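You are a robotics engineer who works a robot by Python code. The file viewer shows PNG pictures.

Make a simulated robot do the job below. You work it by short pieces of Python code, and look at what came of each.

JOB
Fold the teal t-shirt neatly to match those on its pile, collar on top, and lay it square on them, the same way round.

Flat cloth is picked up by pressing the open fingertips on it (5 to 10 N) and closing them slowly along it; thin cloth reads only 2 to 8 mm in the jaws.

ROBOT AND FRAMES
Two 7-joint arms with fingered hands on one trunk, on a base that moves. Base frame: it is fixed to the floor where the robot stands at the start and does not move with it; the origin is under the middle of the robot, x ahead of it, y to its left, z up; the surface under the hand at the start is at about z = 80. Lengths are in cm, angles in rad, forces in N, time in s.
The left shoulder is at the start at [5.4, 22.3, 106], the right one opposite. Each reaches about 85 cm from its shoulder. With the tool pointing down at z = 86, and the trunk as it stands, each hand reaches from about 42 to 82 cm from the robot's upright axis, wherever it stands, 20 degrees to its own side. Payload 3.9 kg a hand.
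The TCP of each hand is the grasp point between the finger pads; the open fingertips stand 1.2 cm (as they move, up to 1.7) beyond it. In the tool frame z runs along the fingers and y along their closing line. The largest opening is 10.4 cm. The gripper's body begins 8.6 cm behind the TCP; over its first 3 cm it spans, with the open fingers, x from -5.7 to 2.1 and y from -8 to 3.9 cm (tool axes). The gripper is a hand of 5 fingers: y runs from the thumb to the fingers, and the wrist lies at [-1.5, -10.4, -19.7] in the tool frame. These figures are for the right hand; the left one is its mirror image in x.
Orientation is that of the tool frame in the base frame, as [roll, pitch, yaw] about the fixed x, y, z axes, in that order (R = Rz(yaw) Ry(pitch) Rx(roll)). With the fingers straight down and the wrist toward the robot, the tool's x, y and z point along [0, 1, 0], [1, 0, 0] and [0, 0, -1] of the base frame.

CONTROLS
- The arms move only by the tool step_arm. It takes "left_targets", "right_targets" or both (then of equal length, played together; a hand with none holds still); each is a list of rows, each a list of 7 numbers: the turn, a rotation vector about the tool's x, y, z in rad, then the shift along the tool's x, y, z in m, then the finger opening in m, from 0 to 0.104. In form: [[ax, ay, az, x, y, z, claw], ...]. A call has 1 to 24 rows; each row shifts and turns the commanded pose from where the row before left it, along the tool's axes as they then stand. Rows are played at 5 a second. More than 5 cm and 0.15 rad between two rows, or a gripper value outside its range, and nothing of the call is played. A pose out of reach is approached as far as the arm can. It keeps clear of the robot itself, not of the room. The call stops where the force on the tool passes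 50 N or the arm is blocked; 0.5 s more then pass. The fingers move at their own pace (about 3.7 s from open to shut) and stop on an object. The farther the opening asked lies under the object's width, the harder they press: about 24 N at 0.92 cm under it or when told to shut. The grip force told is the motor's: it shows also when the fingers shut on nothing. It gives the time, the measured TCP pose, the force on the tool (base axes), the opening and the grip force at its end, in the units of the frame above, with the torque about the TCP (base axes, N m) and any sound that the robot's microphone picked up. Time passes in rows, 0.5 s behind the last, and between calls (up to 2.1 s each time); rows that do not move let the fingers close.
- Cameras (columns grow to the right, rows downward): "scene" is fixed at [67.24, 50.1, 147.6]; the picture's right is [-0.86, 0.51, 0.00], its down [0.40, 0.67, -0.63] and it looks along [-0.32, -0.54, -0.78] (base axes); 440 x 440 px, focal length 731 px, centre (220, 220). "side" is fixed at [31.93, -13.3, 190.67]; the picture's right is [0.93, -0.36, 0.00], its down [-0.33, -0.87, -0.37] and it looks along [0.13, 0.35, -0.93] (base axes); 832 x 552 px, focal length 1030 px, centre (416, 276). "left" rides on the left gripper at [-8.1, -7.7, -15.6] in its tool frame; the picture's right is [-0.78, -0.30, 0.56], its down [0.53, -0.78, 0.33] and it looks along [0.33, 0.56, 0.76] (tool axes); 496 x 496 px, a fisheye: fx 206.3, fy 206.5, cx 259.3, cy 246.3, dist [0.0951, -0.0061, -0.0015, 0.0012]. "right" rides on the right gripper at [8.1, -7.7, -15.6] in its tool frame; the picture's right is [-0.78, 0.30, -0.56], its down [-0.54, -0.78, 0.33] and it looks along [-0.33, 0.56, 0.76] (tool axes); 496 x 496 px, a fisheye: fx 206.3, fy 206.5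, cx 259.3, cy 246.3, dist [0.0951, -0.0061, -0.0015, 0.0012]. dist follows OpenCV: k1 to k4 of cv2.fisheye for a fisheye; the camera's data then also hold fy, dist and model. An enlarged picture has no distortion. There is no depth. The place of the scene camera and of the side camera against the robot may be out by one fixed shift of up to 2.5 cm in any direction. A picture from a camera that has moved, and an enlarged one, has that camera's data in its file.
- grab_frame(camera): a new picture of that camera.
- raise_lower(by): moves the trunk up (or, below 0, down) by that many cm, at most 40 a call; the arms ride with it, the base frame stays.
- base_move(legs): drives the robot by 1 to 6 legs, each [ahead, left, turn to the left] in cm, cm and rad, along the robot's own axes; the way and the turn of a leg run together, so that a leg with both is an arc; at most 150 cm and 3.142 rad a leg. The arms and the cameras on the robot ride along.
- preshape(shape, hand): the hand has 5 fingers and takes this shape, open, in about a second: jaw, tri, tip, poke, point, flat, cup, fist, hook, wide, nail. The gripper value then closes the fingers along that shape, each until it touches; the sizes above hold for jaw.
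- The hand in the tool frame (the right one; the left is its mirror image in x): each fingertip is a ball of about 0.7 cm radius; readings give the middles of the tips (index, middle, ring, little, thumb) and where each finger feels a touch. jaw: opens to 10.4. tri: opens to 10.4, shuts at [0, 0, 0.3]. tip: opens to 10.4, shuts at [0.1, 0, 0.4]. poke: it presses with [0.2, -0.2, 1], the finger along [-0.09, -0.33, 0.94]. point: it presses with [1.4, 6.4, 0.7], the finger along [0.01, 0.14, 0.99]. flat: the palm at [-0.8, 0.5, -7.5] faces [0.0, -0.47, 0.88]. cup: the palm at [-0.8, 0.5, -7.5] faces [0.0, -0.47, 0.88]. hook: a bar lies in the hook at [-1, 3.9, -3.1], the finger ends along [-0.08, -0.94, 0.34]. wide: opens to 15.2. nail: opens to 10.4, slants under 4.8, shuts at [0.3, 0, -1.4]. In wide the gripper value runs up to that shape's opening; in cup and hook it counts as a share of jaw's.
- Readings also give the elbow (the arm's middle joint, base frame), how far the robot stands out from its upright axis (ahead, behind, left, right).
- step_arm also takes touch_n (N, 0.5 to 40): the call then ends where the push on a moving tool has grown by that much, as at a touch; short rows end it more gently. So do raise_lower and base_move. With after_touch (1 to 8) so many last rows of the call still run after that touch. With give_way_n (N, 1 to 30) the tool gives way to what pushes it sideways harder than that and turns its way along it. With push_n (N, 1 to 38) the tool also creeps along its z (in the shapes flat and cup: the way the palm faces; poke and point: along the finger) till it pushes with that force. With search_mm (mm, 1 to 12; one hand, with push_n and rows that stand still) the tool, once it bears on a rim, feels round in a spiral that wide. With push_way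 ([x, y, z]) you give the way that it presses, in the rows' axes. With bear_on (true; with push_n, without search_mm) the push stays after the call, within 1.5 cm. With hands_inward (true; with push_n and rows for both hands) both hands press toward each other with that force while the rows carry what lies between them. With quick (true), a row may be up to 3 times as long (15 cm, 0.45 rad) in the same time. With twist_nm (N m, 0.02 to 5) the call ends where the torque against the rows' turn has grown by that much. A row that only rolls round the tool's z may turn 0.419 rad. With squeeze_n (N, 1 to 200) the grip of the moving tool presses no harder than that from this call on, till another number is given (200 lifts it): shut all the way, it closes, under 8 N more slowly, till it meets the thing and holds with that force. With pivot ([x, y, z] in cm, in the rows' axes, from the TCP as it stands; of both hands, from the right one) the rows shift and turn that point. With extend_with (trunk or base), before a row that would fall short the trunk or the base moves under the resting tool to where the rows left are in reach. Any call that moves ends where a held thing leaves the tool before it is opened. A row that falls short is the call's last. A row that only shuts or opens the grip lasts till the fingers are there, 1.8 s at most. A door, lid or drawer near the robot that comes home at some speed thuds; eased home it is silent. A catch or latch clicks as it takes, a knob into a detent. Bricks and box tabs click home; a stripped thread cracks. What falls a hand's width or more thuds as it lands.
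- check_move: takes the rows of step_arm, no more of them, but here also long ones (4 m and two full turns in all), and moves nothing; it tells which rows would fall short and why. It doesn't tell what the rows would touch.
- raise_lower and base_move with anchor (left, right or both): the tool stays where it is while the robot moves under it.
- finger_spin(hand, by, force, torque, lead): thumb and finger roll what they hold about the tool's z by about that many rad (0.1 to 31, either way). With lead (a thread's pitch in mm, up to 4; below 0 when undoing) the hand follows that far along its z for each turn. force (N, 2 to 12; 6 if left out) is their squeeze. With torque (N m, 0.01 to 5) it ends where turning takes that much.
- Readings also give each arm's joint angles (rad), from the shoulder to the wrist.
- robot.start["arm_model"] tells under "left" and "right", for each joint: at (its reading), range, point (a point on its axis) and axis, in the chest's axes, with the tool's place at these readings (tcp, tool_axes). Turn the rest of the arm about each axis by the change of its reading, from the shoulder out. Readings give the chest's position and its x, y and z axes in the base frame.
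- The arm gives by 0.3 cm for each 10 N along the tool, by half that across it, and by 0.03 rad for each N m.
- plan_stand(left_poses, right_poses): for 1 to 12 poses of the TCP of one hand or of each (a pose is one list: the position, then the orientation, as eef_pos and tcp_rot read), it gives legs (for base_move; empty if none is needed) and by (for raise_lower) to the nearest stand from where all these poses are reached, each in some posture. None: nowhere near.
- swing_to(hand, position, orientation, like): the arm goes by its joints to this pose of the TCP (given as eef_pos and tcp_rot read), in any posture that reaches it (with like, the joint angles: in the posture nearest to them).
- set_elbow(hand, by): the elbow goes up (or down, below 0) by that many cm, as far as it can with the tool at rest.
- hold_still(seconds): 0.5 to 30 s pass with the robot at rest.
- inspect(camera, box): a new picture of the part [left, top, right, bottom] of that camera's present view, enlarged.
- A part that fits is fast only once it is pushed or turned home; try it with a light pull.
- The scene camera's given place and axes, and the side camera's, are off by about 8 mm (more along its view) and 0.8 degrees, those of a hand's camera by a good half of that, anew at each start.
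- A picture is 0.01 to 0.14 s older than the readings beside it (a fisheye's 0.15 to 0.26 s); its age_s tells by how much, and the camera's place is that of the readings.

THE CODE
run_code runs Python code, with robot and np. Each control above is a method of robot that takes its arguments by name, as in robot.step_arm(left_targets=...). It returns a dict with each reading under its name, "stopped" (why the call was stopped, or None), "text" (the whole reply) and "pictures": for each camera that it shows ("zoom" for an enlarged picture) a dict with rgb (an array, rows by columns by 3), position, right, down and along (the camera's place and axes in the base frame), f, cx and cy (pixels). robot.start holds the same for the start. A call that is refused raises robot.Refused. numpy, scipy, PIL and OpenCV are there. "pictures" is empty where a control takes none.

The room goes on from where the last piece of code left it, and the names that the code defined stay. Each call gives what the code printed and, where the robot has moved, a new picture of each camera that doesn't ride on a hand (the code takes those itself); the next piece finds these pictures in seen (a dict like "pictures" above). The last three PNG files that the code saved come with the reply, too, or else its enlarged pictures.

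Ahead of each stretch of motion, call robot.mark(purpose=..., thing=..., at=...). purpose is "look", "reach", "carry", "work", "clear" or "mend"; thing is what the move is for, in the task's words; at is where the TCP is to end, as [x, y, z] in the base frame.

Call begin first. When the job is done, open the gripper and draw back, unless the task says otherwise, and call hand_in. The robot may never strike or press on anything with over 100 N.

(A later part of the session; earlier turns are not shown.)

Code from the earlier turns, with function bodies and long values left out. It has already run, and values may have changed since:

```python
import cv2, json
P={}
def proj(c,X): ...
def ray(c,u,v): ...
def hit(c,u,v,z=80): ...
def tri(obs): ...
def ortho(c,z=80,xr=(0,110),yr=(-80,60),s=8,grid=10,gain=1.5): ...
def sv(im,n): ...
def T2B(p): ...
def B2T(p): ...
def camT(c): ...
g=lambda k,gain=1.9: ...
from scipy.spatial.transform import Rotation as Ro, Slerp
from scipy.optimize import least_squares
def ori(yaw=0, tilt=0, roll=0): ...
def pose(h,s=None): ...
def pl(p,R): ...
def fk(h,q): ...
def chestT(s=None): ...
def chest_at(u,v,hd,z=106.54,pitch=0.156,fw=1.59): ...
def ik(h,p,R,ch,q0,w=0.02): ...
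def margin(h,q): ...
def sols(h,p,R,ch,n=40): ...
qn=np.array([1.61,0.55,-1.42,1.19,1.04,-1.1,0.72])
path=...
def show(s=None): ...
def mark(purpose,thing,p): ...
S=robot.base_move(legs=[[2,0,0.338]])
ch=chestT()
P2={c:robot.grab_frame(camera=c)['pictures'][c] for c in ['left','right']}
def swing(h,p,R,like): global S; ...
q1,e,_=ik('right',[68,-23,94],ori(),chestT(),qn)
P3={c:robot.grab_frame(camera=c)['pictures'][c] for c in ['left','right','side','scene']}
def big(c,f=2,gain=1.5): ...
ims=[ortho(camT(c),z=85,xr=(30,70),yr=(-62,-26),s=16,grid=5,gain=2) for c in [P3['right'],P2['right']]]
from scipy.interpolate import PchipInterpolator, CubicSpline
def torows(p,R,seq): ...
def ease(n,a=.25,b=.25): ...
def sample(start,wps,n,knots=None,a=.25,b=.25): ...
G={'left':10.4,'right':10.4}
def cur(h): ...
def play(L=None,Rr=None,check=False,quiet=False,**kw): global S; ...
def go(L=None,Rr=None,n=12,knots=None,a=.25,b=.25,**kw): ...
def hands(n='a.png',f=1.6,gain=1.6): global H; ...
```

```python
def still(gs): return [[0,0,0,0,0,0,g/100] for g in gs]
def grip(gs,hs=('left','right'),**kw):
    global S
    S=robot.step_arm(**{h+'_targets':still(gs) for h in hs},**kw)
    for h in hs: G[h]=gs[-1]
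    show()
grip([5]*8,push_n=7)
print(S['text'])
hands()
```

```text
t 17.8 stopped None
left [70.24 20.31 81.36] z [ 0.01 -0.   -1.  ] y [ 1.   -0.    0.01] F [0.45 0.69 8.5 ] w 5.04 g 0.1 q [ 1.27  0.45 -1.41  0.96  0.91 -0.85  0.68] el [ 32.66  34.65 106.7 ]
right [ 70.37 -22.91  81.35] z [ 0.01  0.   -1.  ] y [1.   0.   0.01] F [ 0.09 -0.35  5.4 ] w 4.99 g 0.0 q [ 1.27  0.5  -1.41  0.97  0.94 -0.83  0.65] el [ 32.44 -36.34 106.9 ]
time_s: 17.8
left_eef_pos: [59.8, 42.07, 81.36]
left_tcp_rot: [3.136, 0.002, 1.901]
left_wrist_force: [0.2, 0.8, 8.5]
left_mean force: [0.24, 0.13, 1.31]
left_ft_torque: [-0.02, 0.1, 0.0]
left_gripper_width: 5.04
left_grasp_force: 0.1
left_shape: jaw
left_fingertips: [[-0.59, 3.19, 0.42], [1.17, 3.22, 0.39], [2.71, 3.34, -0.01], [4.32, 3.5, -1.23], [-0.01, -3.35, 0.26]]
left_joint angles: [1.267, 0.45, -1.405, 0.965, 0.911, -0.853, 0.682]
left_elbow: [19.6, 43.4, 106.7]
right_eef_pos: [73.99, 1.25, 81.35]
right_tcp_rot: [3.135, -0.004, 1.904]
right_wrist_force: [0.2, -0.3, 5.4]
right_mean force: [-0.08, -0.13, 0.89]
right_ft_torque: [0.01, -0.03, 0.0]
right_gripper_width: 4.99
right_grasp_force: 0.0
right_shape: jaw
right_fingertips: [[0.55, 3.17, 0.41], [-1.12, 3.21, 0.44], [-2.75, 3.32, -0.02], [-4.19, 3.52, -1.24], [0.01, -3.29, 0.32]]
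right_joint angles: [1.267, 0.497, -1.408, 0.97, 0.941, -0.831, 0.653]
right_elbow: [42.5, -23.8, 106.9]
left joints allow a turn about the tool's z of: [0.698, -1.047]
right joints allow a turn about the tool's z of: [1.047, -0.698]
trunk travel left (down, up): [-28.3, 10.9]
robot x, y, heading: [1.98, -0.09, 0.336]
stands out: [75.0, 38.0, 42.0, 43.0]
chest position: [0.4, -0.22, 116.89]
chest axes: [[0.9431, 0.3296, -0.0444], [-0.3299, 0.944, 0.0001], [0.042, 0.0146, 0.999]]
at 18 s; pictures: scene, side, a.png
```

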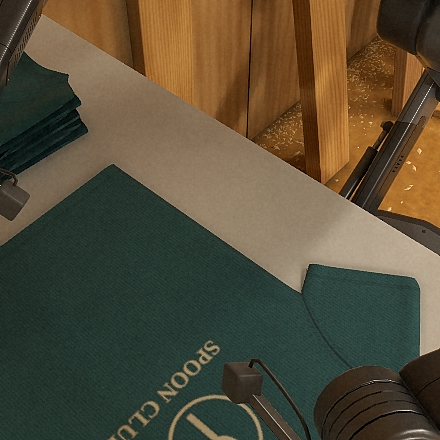

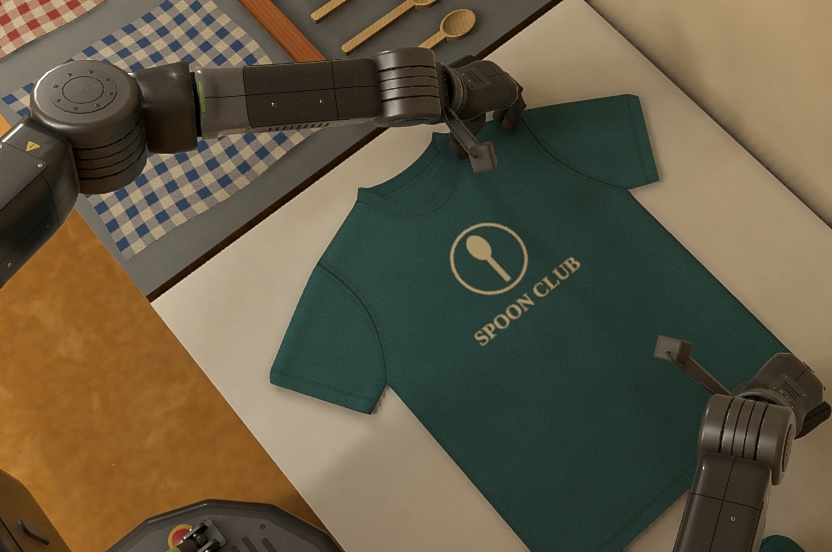

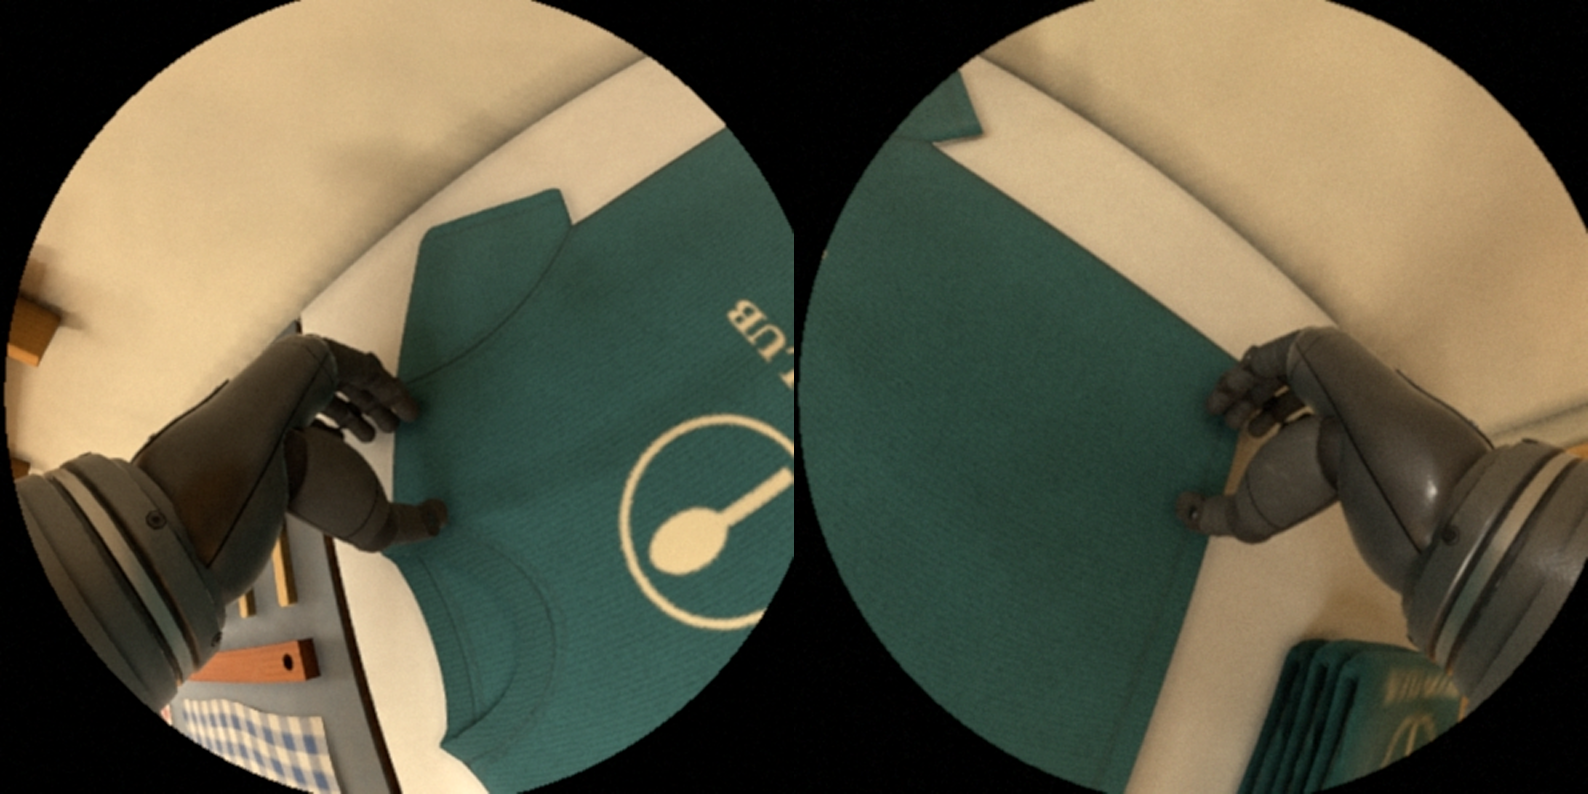

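```python
mark('work','teal t-shirt (pinch the fold line)',[70.2,20.3,81.3])
grip(list(np.linspace(4.6,0,12))+[0,0],push_n=7)
print([ (k,S[k]) for k in S if 'finger' in k or 'touch' in k])
hands()
```

```text
t 22.9 stopped None
left [70.29 20.19 81.34] z [ 0.01 -0.01 -1.  ] y [ 1.   -0.    0.01] F [ 0.02 -1.49  7.2 ] w 0.55 g 24.0 q [ 1.26  0.45 -1.4   0.96  0.91 -0.85  0.68] el [ 32.72  34.53 106.7 ]
right [ 70.42 -22.8   81.25] z [ 0.01  0.01 -1.  ] y [1.   0.   0.01] F [ 0.03 -0.54  8.5 ] w 0.84 g 24.1 q [ 1.26  0.49 -1.41  0.96  0.94 -0.83  0.65] el [ 32.47 -36.25 106.8 ]
[('left_fingertips', [[-0.56, 1.09, 0.38], [1.1, 0.73, 0.32], [2.71, 0.52, -0.05], [4.3, 0.75, -1.27], [-0.14, -0.36, 0.0]]), ('right_fingertips', [[0.55, 1.18, 0.26], [-1.07, 1.13, 0.32], [-2.74, 0.63, 0.02], [-4.29, 1.03, -1.15], [0.09, -0.34, 0.0]])]
at 24 s; pictures: scene, side, a.png
```

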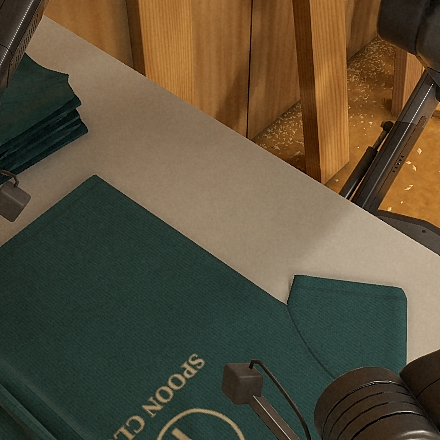

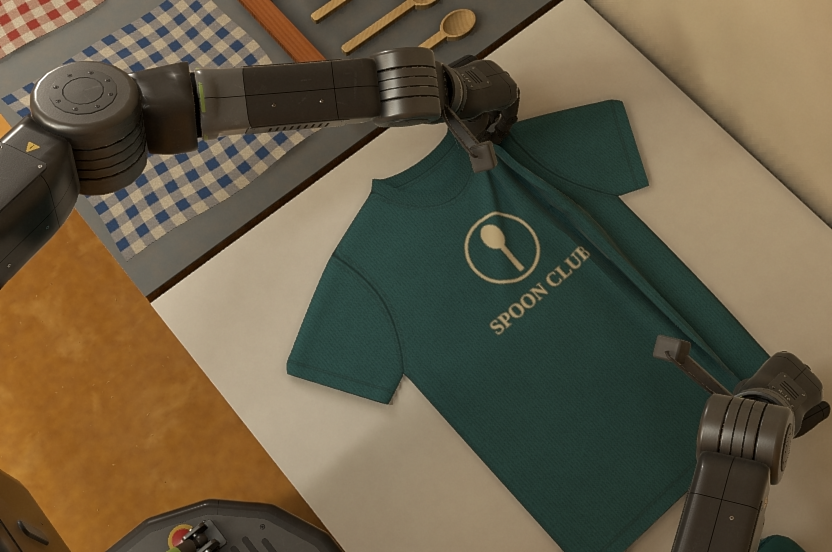

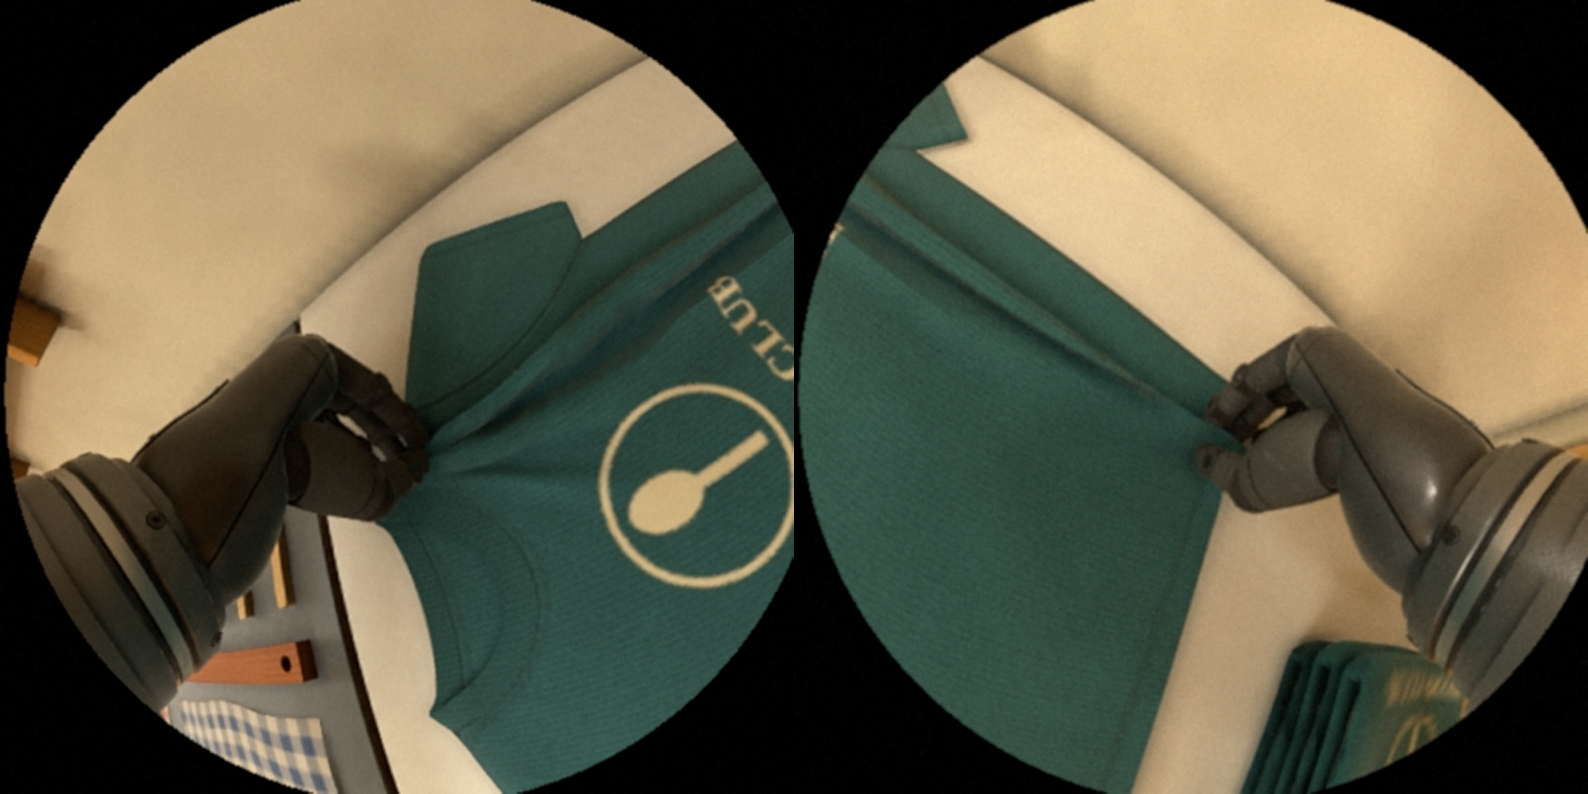

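```python
mark('work','teal t-shirt (lift to turn it face down)',[82,20.4,121])
go([([70.5,20.3,86],ori(0,0),0),([73.5,20.4,101],ori(0,15),0)],[([70.5,-22.9,86],ori(0,0),0),([73.5,-23.1,101],ori(0,15),0)],n=12)
hands()
```

```text
t 27.3 stopped None
left [ 73.55  20.48 100.38] z [ 0.25  0.01 -0.97] y [0.97 0.   0.25] F [ 0.06 -0.76  0.  ] w 0.07 g 24.3 q [ 1.49  0.56 -1.32  1.21  0.81 -1.    0.77] el [ 32.69  37.82 113.4 ]
right [ 73.63 -23.13 100.43] z [ 0.25 -0.   -0.97] y [0.97 0.   0.25] F [-0.28  0.73 -0.5 ] w 0.64 g 24.0 q [ 1.49  0.61 -1.32  1.22  0.85 -0.97  0.73] el [ 32.25 -39.66 113.6 ]
at 28 s; pictures: scene, side, a.png
```

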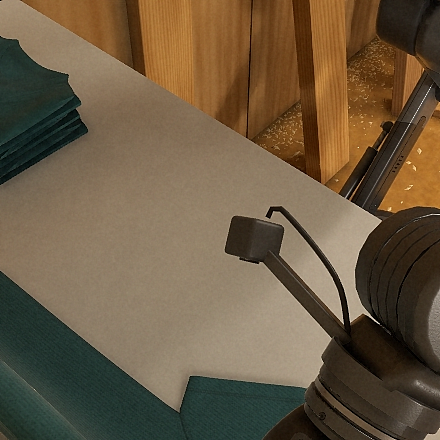

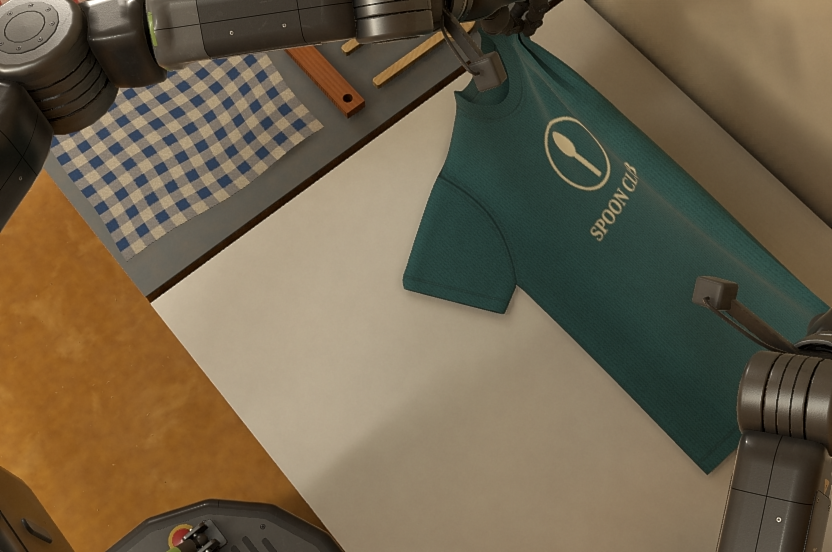

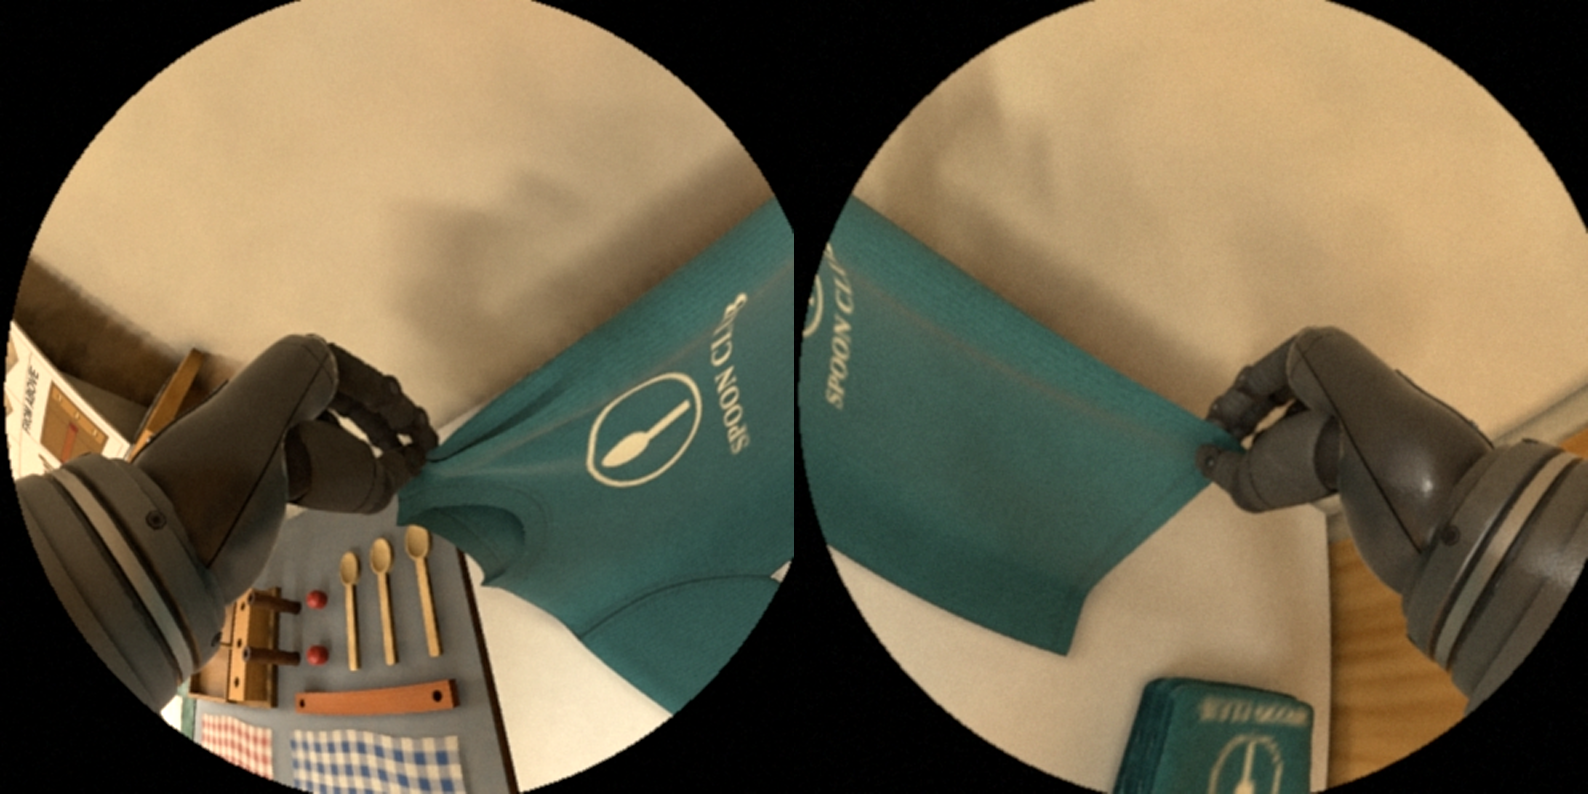

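```python
def zoom(c,box,gain=2.0):
    z=robot.inspect(camera=c,box=box)['pictures']['zoom']; return z,np.clip(z['rgb']*gain,0,255).astype(np.uint8)
za,a=zoom('left',[215,225,335,345],2.6); zb,b=zoom('right',[200,225,320,345],2.6)
sv(cv2.resize(np.hstack([a,b]),None,fx=1.5,fy=1.5,interpolation=cv2.INTER_CUBIC),'a.png')
print(S['text'])
```

```text
time_s: 27.3
left_eef_pos: [62.87, 43.31, 100.38]
left_tcp_rot: [2.887, -0.007, 1.908]
left_wrist_force: [0.3, -0.7, 0.0]
left_ft_torque: [-0.02, 0.04, -0.01]
left_gripper_width: 0.07
left_grasp_force: 24.3
left_shape: jaw
left_fingertips: [[-1.09, 0.62, 0.38], [1.1, 0.73, 0.32], [2.68, 0.36, 0.01], [4.24, 0.43, -1.18], [-0.07, 0.04, -0.05]]
left_joint angles: [1.485, 0.557, -1.318, 1.213, 0.812, -0.997, 0.771]
left_elbow: [18.6, 46.4, 113.4]
right_eef_pos: [77.15, 2.1, 100.43]
right_tcp_rot: [2.89, 0.003, 1.903]
right_wrist_force: [-0.5, 0.6, -0.5]
right_ft_torque: [0.03, -0.02, 0.02]
right_gripper_width: 0.64
right_grasp_force: 24.0
right_shape: jaw
right_fingertips: [[0.44, 1.17, 0.4], [-0.96, 1.12, 0.26], [-2.67, 0.56, 0.04], [-4.24, 0.84, -1.19], [0.09, -0.41, 0.12]]
right_joint angles: [1.487, 0.607, -1.321, 1.215, 0.855, -0.969, 0.728]
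right_elbow: [43.4, -27.0, 113.6]
left joints allow a turn about the tool's z of: [1.222, -1.396]
right joints allow a turn about the tool's z of: [1.396, -1.222]
trunk travel left (down, up): [-28.3, 10.9]
robot x, y, heading: [1.98, -0.09, 0.336]
stands out: [76.0, 38.0, 45.0, 47.0]
chest position: [0.61, -0.15, 116.79]
chest axes: [[0.943, 0.3295, -0.0469], [-0.3299, 0.944, 0.0001], [0.0443, 0.0154, 0.9989]]
at 28 s; pictures: a.png
```

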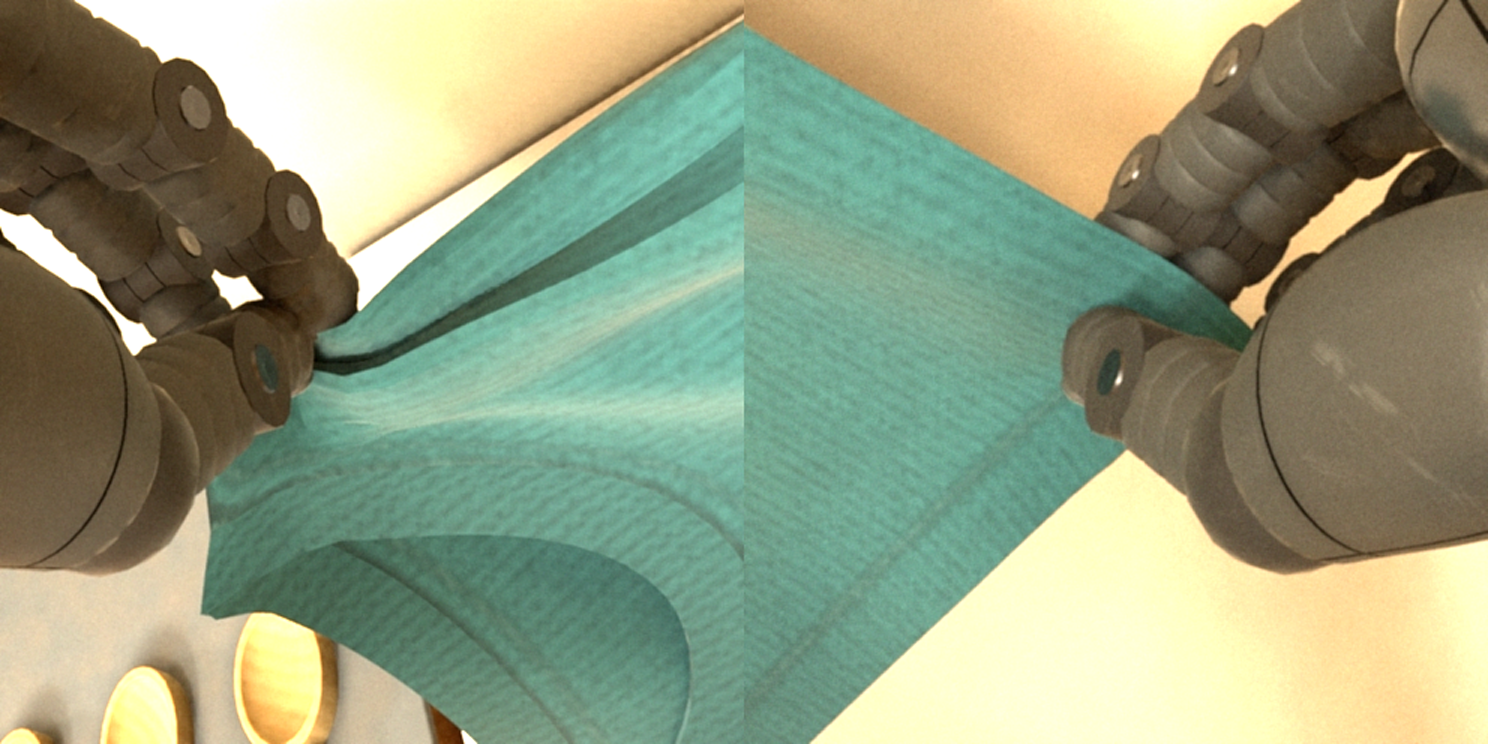

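```python
go([([82.5,20.5,121],ori(0,32),0)],[([82.5,-23.2,121],ori(0,32),0)],n=13,b=.4)
hands()
```

```text
t 31.2 stopped None
left [ 82.5   20.45 120.98] z [ 0.53 -0.   -0.85] y [ 0.85 -0.    0.53] F [ 0.34 -1.17  0.2 ] w 0.0 g 24.0 q [ 1.77  0.3  -1.21  0.68  0.87 -0.81  0.47] el [ 35.43  30.1  122.1 ]
right [ 82.41 -23.14 121.02] z [ 0.53 -0.   -0.85] y [ 0.85 -0.    0.53] F [-0.56  1.14 -0.5 ] w 0.57 g 24.4 q [ 1.76  0.36 -1.21  0.71  0.9  -0.81  0.45] el [ 35.26 -32.13 121.9 ]
at 32 s; pictures: scene, side, a.png
```

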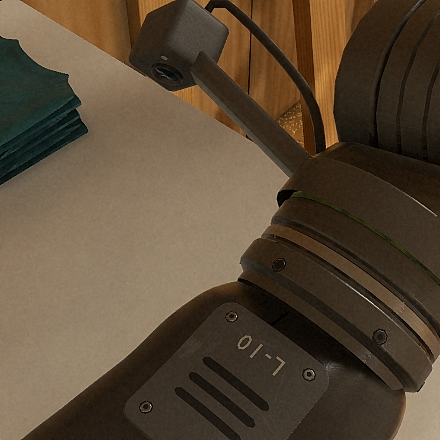

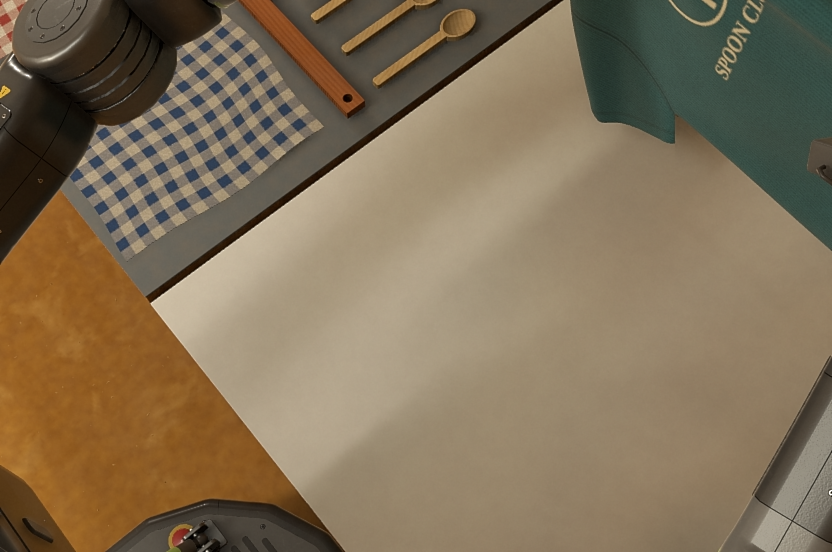

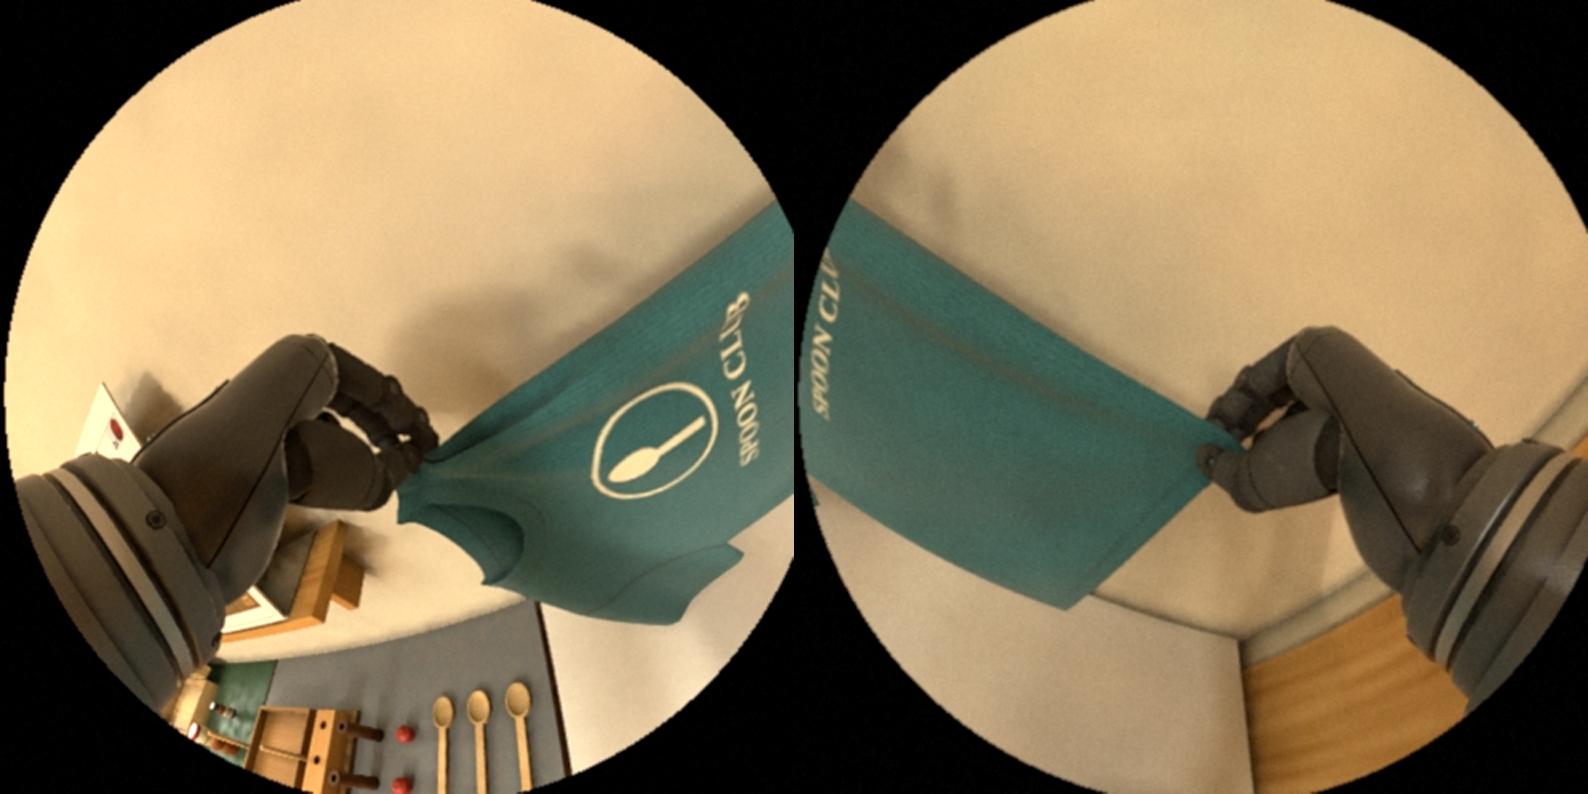

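```python
def adj(c,x):
    d=dict(c); Rm=Ro.from_rotvec(x[3:]).as_matrix(); d['position']=c['position']+x[:3]
    for k in ['right','down','along']: d[k]=Rm@c[k]
    return d
def fit(c,uv,X):
    f=lambda x: np.r_[(proj(adj(c,x),X)-np.array(uv)).ravel()/1.5,x[:3]/1.5,x[3:]/0.014]
    r=least_squares(f,np.zeros(6)); print(r.x[:3],np.degrees(r.x[3:]),(r.fun[:-6]*1.5).round(1)); return r.x
xs=fit(camT(P['side']),[(815,374),(629,190),(387,386),(433,133),(359,188),(488.5,259),(150,302)],
  [(78.6,-25.1,80.2),(78.4,4.4,80.2),(42.1,4.4,80.2),(66.05,25.3,80.3),(54.4,25.3,80.3),(60.25,8.45,80.3),(27.2,29.4,80)])
xc=fit(camT(P['scene']),[(113,164),(301.5,293.5),(213,447),],[(42.2,-25.1,80.2),(42.1,4.4,80.2),(60.25,8.45,80.3)][:3]) if False else fit(camT(P['scene']),[(113,164),(301.5,293.5)],[(42.2,-25.1,80.2),(42.1,4.4,80.2)])
def CT(name,c):
    c=camT(c)
    return adj(c,xs) if name=='side' else adj(c,xc) if name=='scene' else c
sd=CT('side',seen['side']); lf=camT(H['left'])
print(tri([(sd,675,143),(lf,743/1.6,553/1.6)]),tri([(sd,598,122),(lf,680/1.6,622/1.6)]),tri([(sd,678,118),(lf,728/1.6,543/1.6)]))
z,a=zoom('side',[560,40,740,160]); sv(a,'b.png')
z,a=zoom('left',[350,290,496,436]); sv(a,'c.png')
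```

```text
[ 0.29  0.75 -0.54] [0.42 0.88 0.06] [ 1.1  1.2 -2.1  1.7  2.  -2.8 -0.1 -0.8 -1.1  0.   0.1 -0.2 -0.1  0.8]
[ 1.03  0.62 -0.18] [ 0.35 -0.38  0.47] [-0.4  0.2  0.3 -0.1]
(array([81.49,  2.86, 90.37]), [0.18, 0.18]) (array([79.49, 11.74, 85.55]), [0.08, 0.08]) (array([82.32,  4.13, 93.07]), [0.25, 0.25])
at 32 s; pictures: b.png, c.png
```

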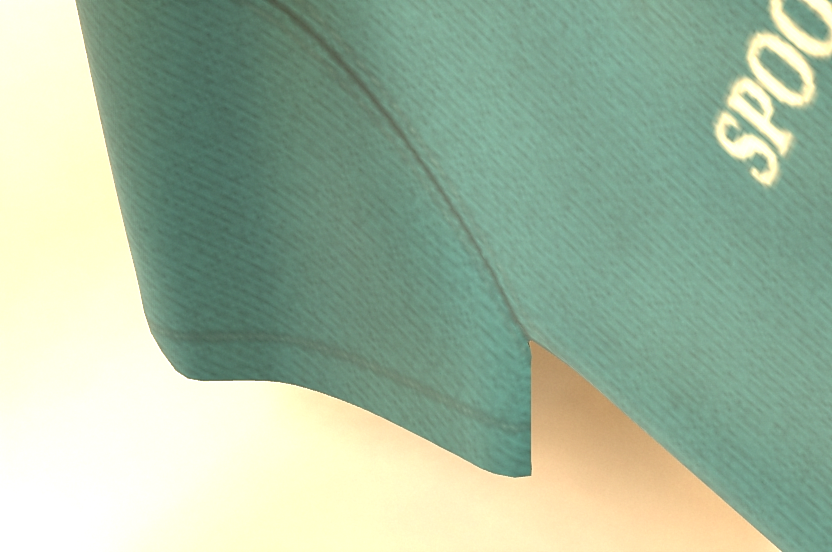

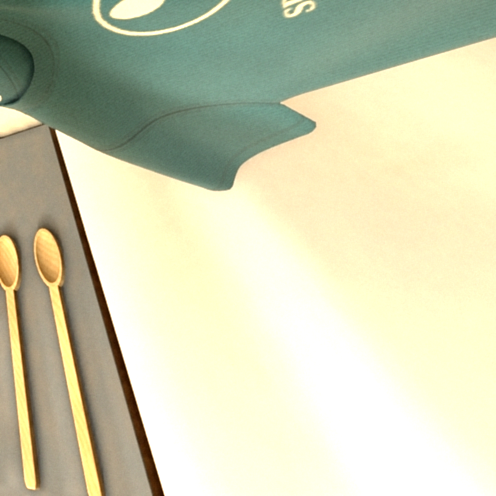

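```python
mark('work','teal t-shirt (lay face down, first side folded in)',[43.5,20.5,82.3])
def both(pts,vl=20.5,vr=-23.2,g=0): return [([u,vl,z],ori(0,t),g) for u,z,t in pts],[([u,vr,z],ori(0,t),g) for u,z,t in pts]
go(*both([(80.5,117.5,32),(72,111.5,30),(64,104,30)]),n=14)
hands()
```

```text
t 34.8 stopped None
left [ 63.99  20.53 103.98] z [ 0.5  -0.   -0.87] y [ 0.87 -0.    0.5 ] F [ 0.74 -1.53  0.6 ] w 0.0 g 24.0 q [ 1.4   0.86 -1.31  1.86  0.43 -1.08  1.18] el [ 26.32  45.72 112.39]
right [ 63.95 -23.28 103.93] z [ 0.5   0.   -0.87] y [0.87 0.   0.5 ] F [-0.24  1.46 -0.7 ] w 0.57 g 23.7 q [ 1.38  0.93 -1.3   1.87  0.45 -1.04  1.16] el [ 25.18 -47.59 112.5 ]
at 35 s; pictures: scene, side, a.png
```

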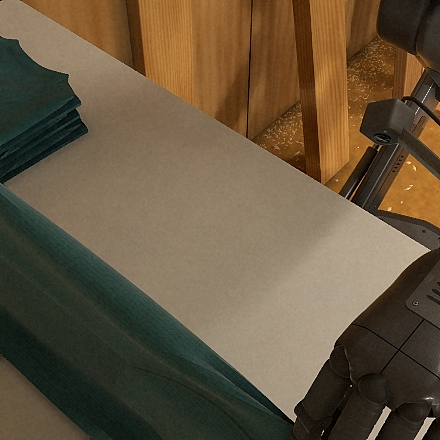

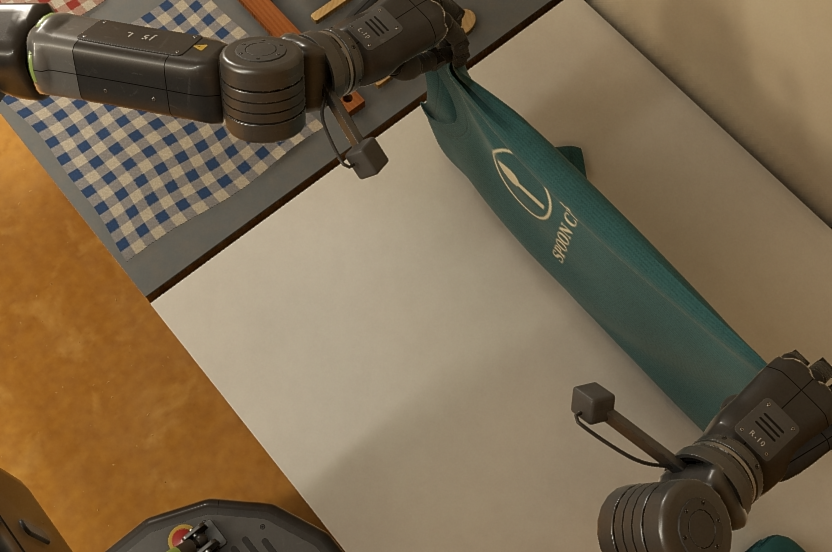

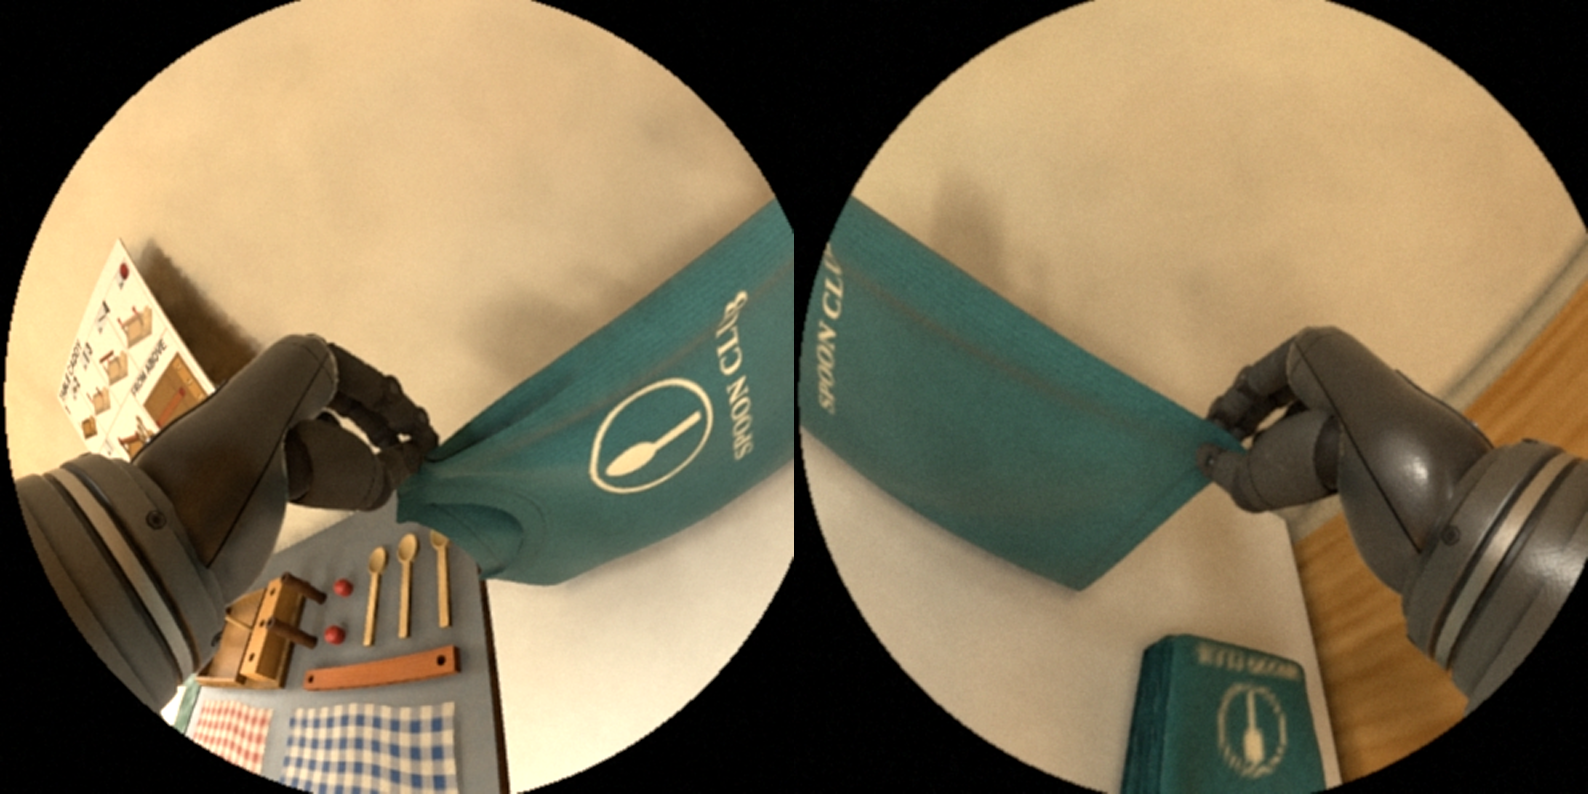

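```python
print(hit(CT('side',seen['side']),580,148,80.8))
go(*both([(53,93,30),(46.5,86,30),(42.5,82.6,30)]),n=17,b=.4)
hands()
def top(z=80.5,xr=(25,90),yr=(-35,32),s=12,n='b.png',gain=1.9):
    F={c:CT(c,robot.grab_frame(camera=c)['pictures'][c]) for c in ['side','scene']}
    sv(np.hstack([ortho(F[c],z=z,xr=xr,yr=yr,s=s,grid=5,gain=gain) for c in F]),n); return F
F=top()
```

```text
[77.91 12.05 80.8 ]
t 39.6 stopped stopped in row 17 (left hand): the held thing left the tool; the commanded pose is now the measured one
left [42.33 20.46 82.62] z [ 0.5   0.   -0.86] y [0.86 0.   0.5 ] F [ 0.47 -0.16  0.6 ] w 0.0 g 24.6 q [ 0.74  1.07 -1.55  2.3  -0.48 -1.27  1.71] el [ 15.32  49.72 103.2 ]
right [ 42.32 -23.19  82.77] z [ 0.5  -0.   -0.87] y [ 0.87 -0.    0.5 ] F [-0.28  0.41 -0.3 ] w 0.57 g 24.4 q [ 0.74  1.15 -1.54  2.31 -0.48 -1.21  1.74] el [ 14.26 -51.66 104.9 ]
at 40 s; pictures: scene, side, a.png, b.png
```

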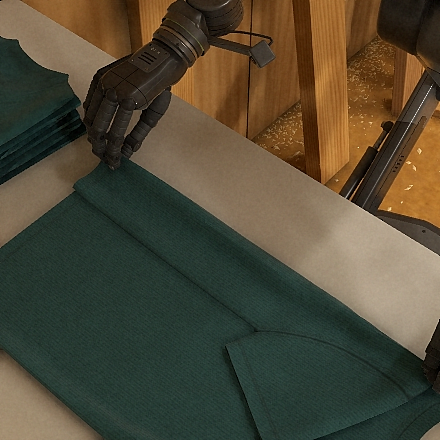

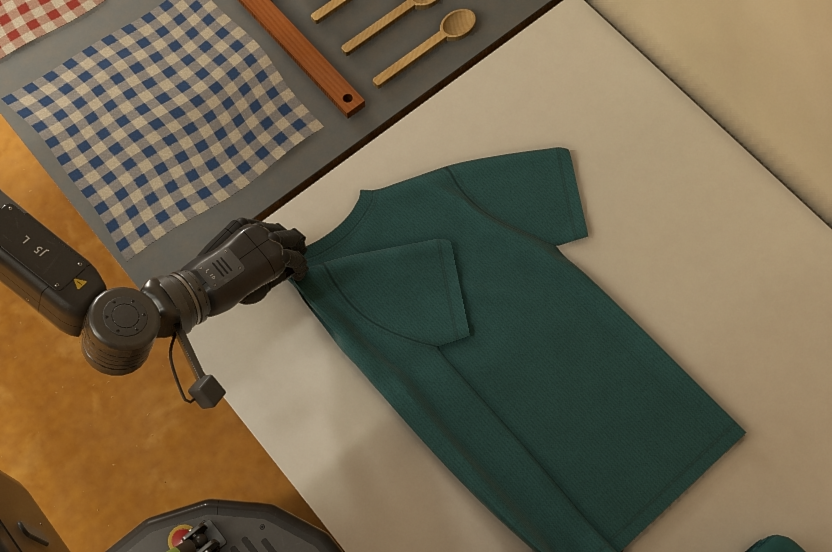

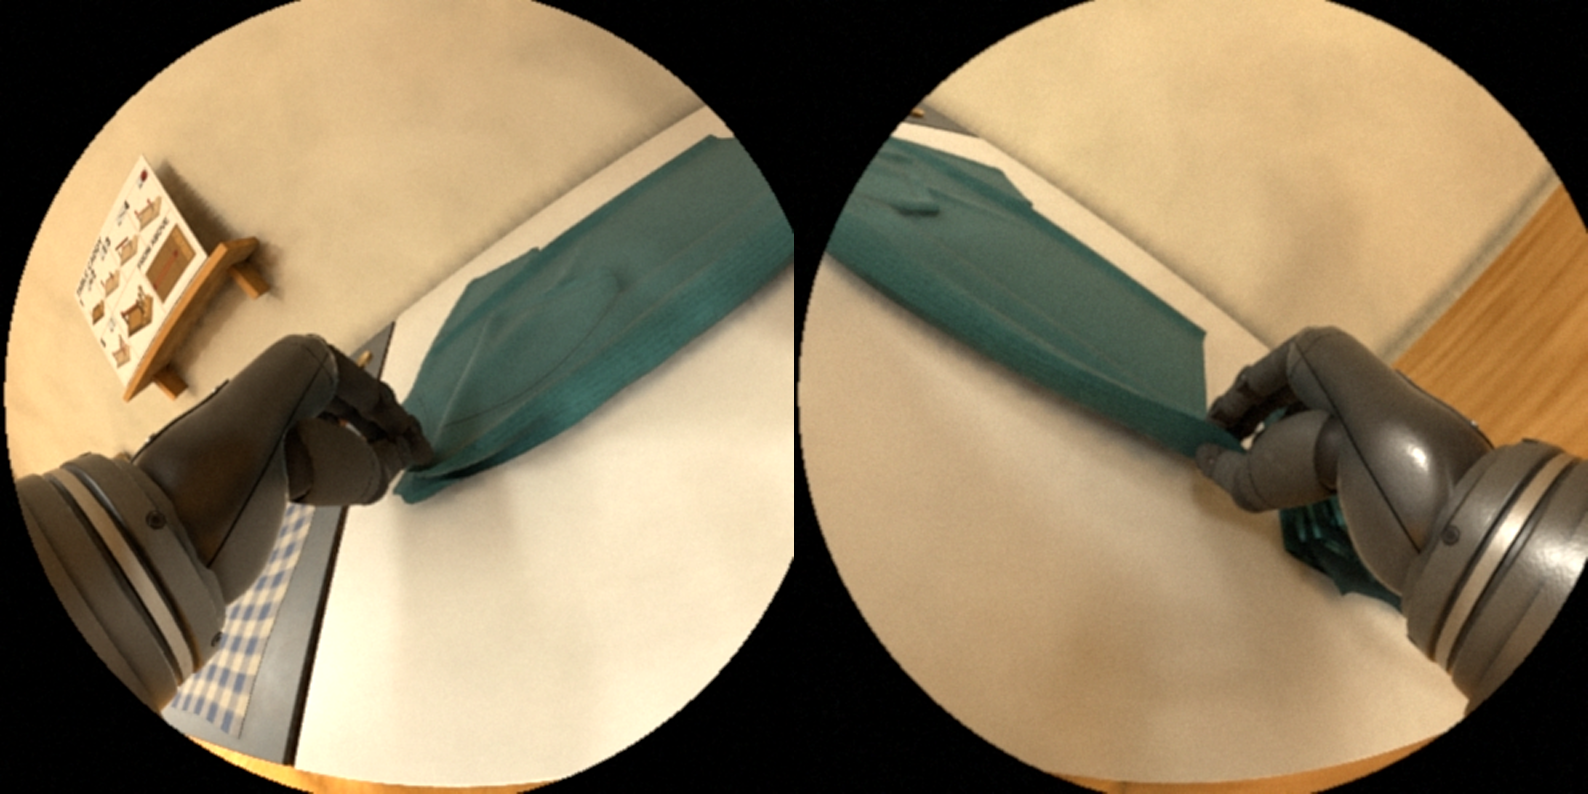

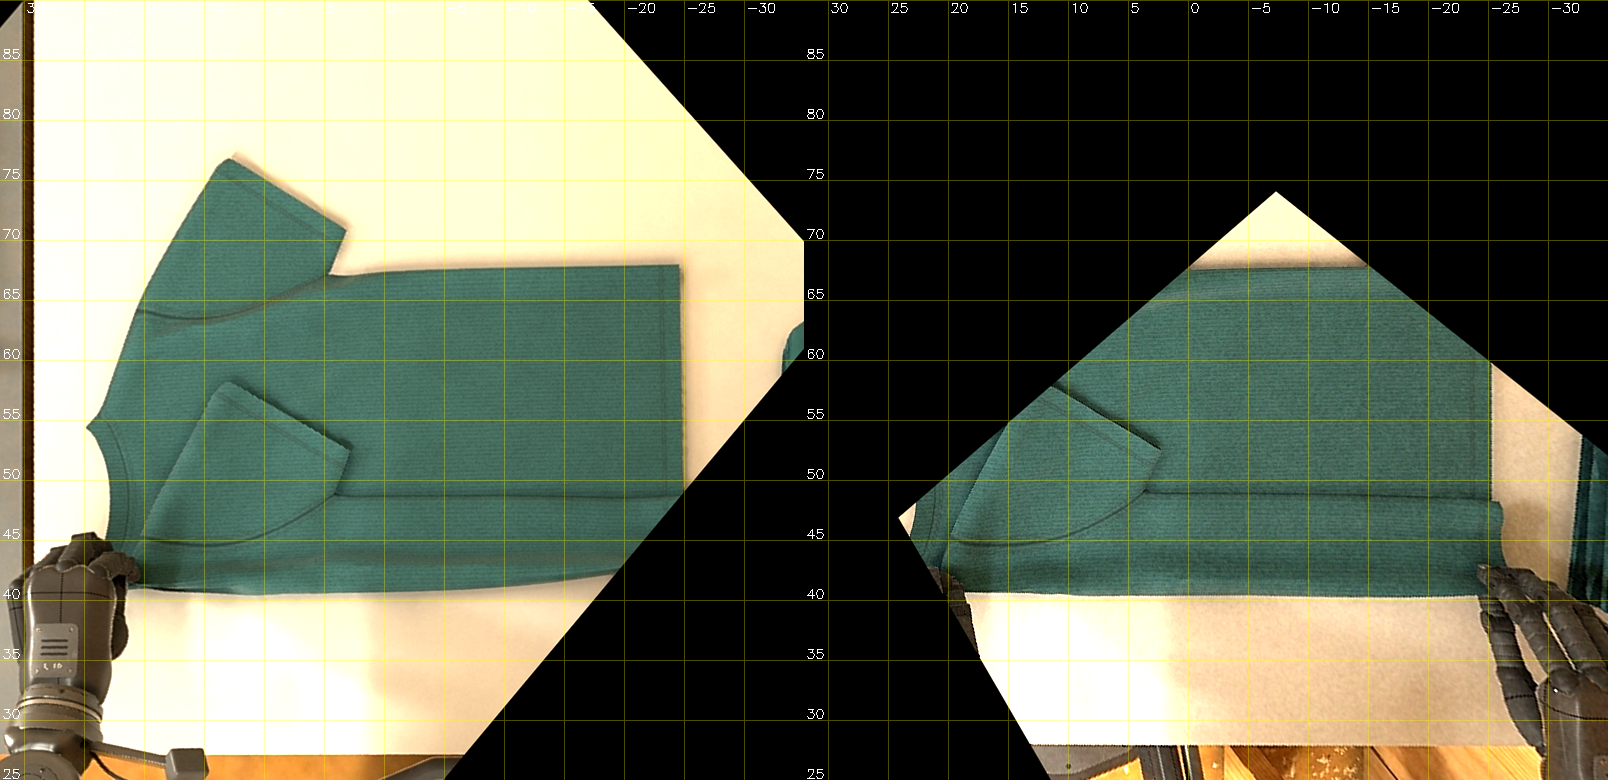

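```python
mark('clear','teal t-shirt',[41,22,87])
go([([41.3,20.8,82.9],ori(0,30),2.2),([40.3,22.0,84.5],ori(0,30),3.4),([43,23,89],ori(0,25),3.6)],
   [([41.3,-23.2,82.7],ori(0,30),2.2),([40.3,-24.0,84.5],ori(0,30),3.4),([43,-24.5,89],ori(0,25),3.6)],n=13,knots=[0,5,9,13],a=.05,b=.05)
mark('reach','teal t-shirt (far sleeve and hem corner)',[70,12,90])
go([([55,19,94],ori(0,12),3.6),([69,12,91],ori(0,0),3.6)],[([54,-24,93],ori(0,12),3.6),([64,-23,91],ori(0,0),3.6)],n=12,a=.1,b=.4)
hands(); F=top(gain=1.6)
```

```text
t 43.7 stopped None
left [43.16 23.   88.94] z [ 0.43 -0.   -0.9 ] y [0.9  0.   0.43] F [ 0.09 -0.03  0.9 ] w 3.5 g 0.0 q [ 0.9   1.22 -1.43  2.44 -0.1  -1.21  1.56] el [ 14.11  52.04 108.1 ]
right [ 43.17 -24.49  88.86] z [ 0.42  0.   -0.91] y [ 0.91 -0.    0.42] F [-0.15  0.48 -0.1 ] w 3.63 g 0.0 q [ 0.89  1.26 -1.42  2.44 -0.11 -1.18  1.57] el [ 13.55 -53.1  108.9 ]
t 47.4 stopped None
left [69.01 12.   90.9 ] z [-0.  0. -1.] y [ 1. -0. -0.] F [ 0.32 -0.    0.1 ] w 3.5 g 0.0 q [ 1.39  0.38 -1.34  1.14  0.86 -1.15  0.82] el [ 34.6  32.3 110. ]
right [ 64.01 -23.06  91.04] z [ 0.   -0.01 -1.  ] y [ 1. -0.  0.] F [-0.09  0.03 -0.1 ] w 3.63 g 0.0 q [ 1.36  0.73 -1.35  1.48  0.92 -1.13  0.82] el [ 29.43 -42.92 110.5 ]
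at 47 s; pictures: scene, side, a.png, b.png
```

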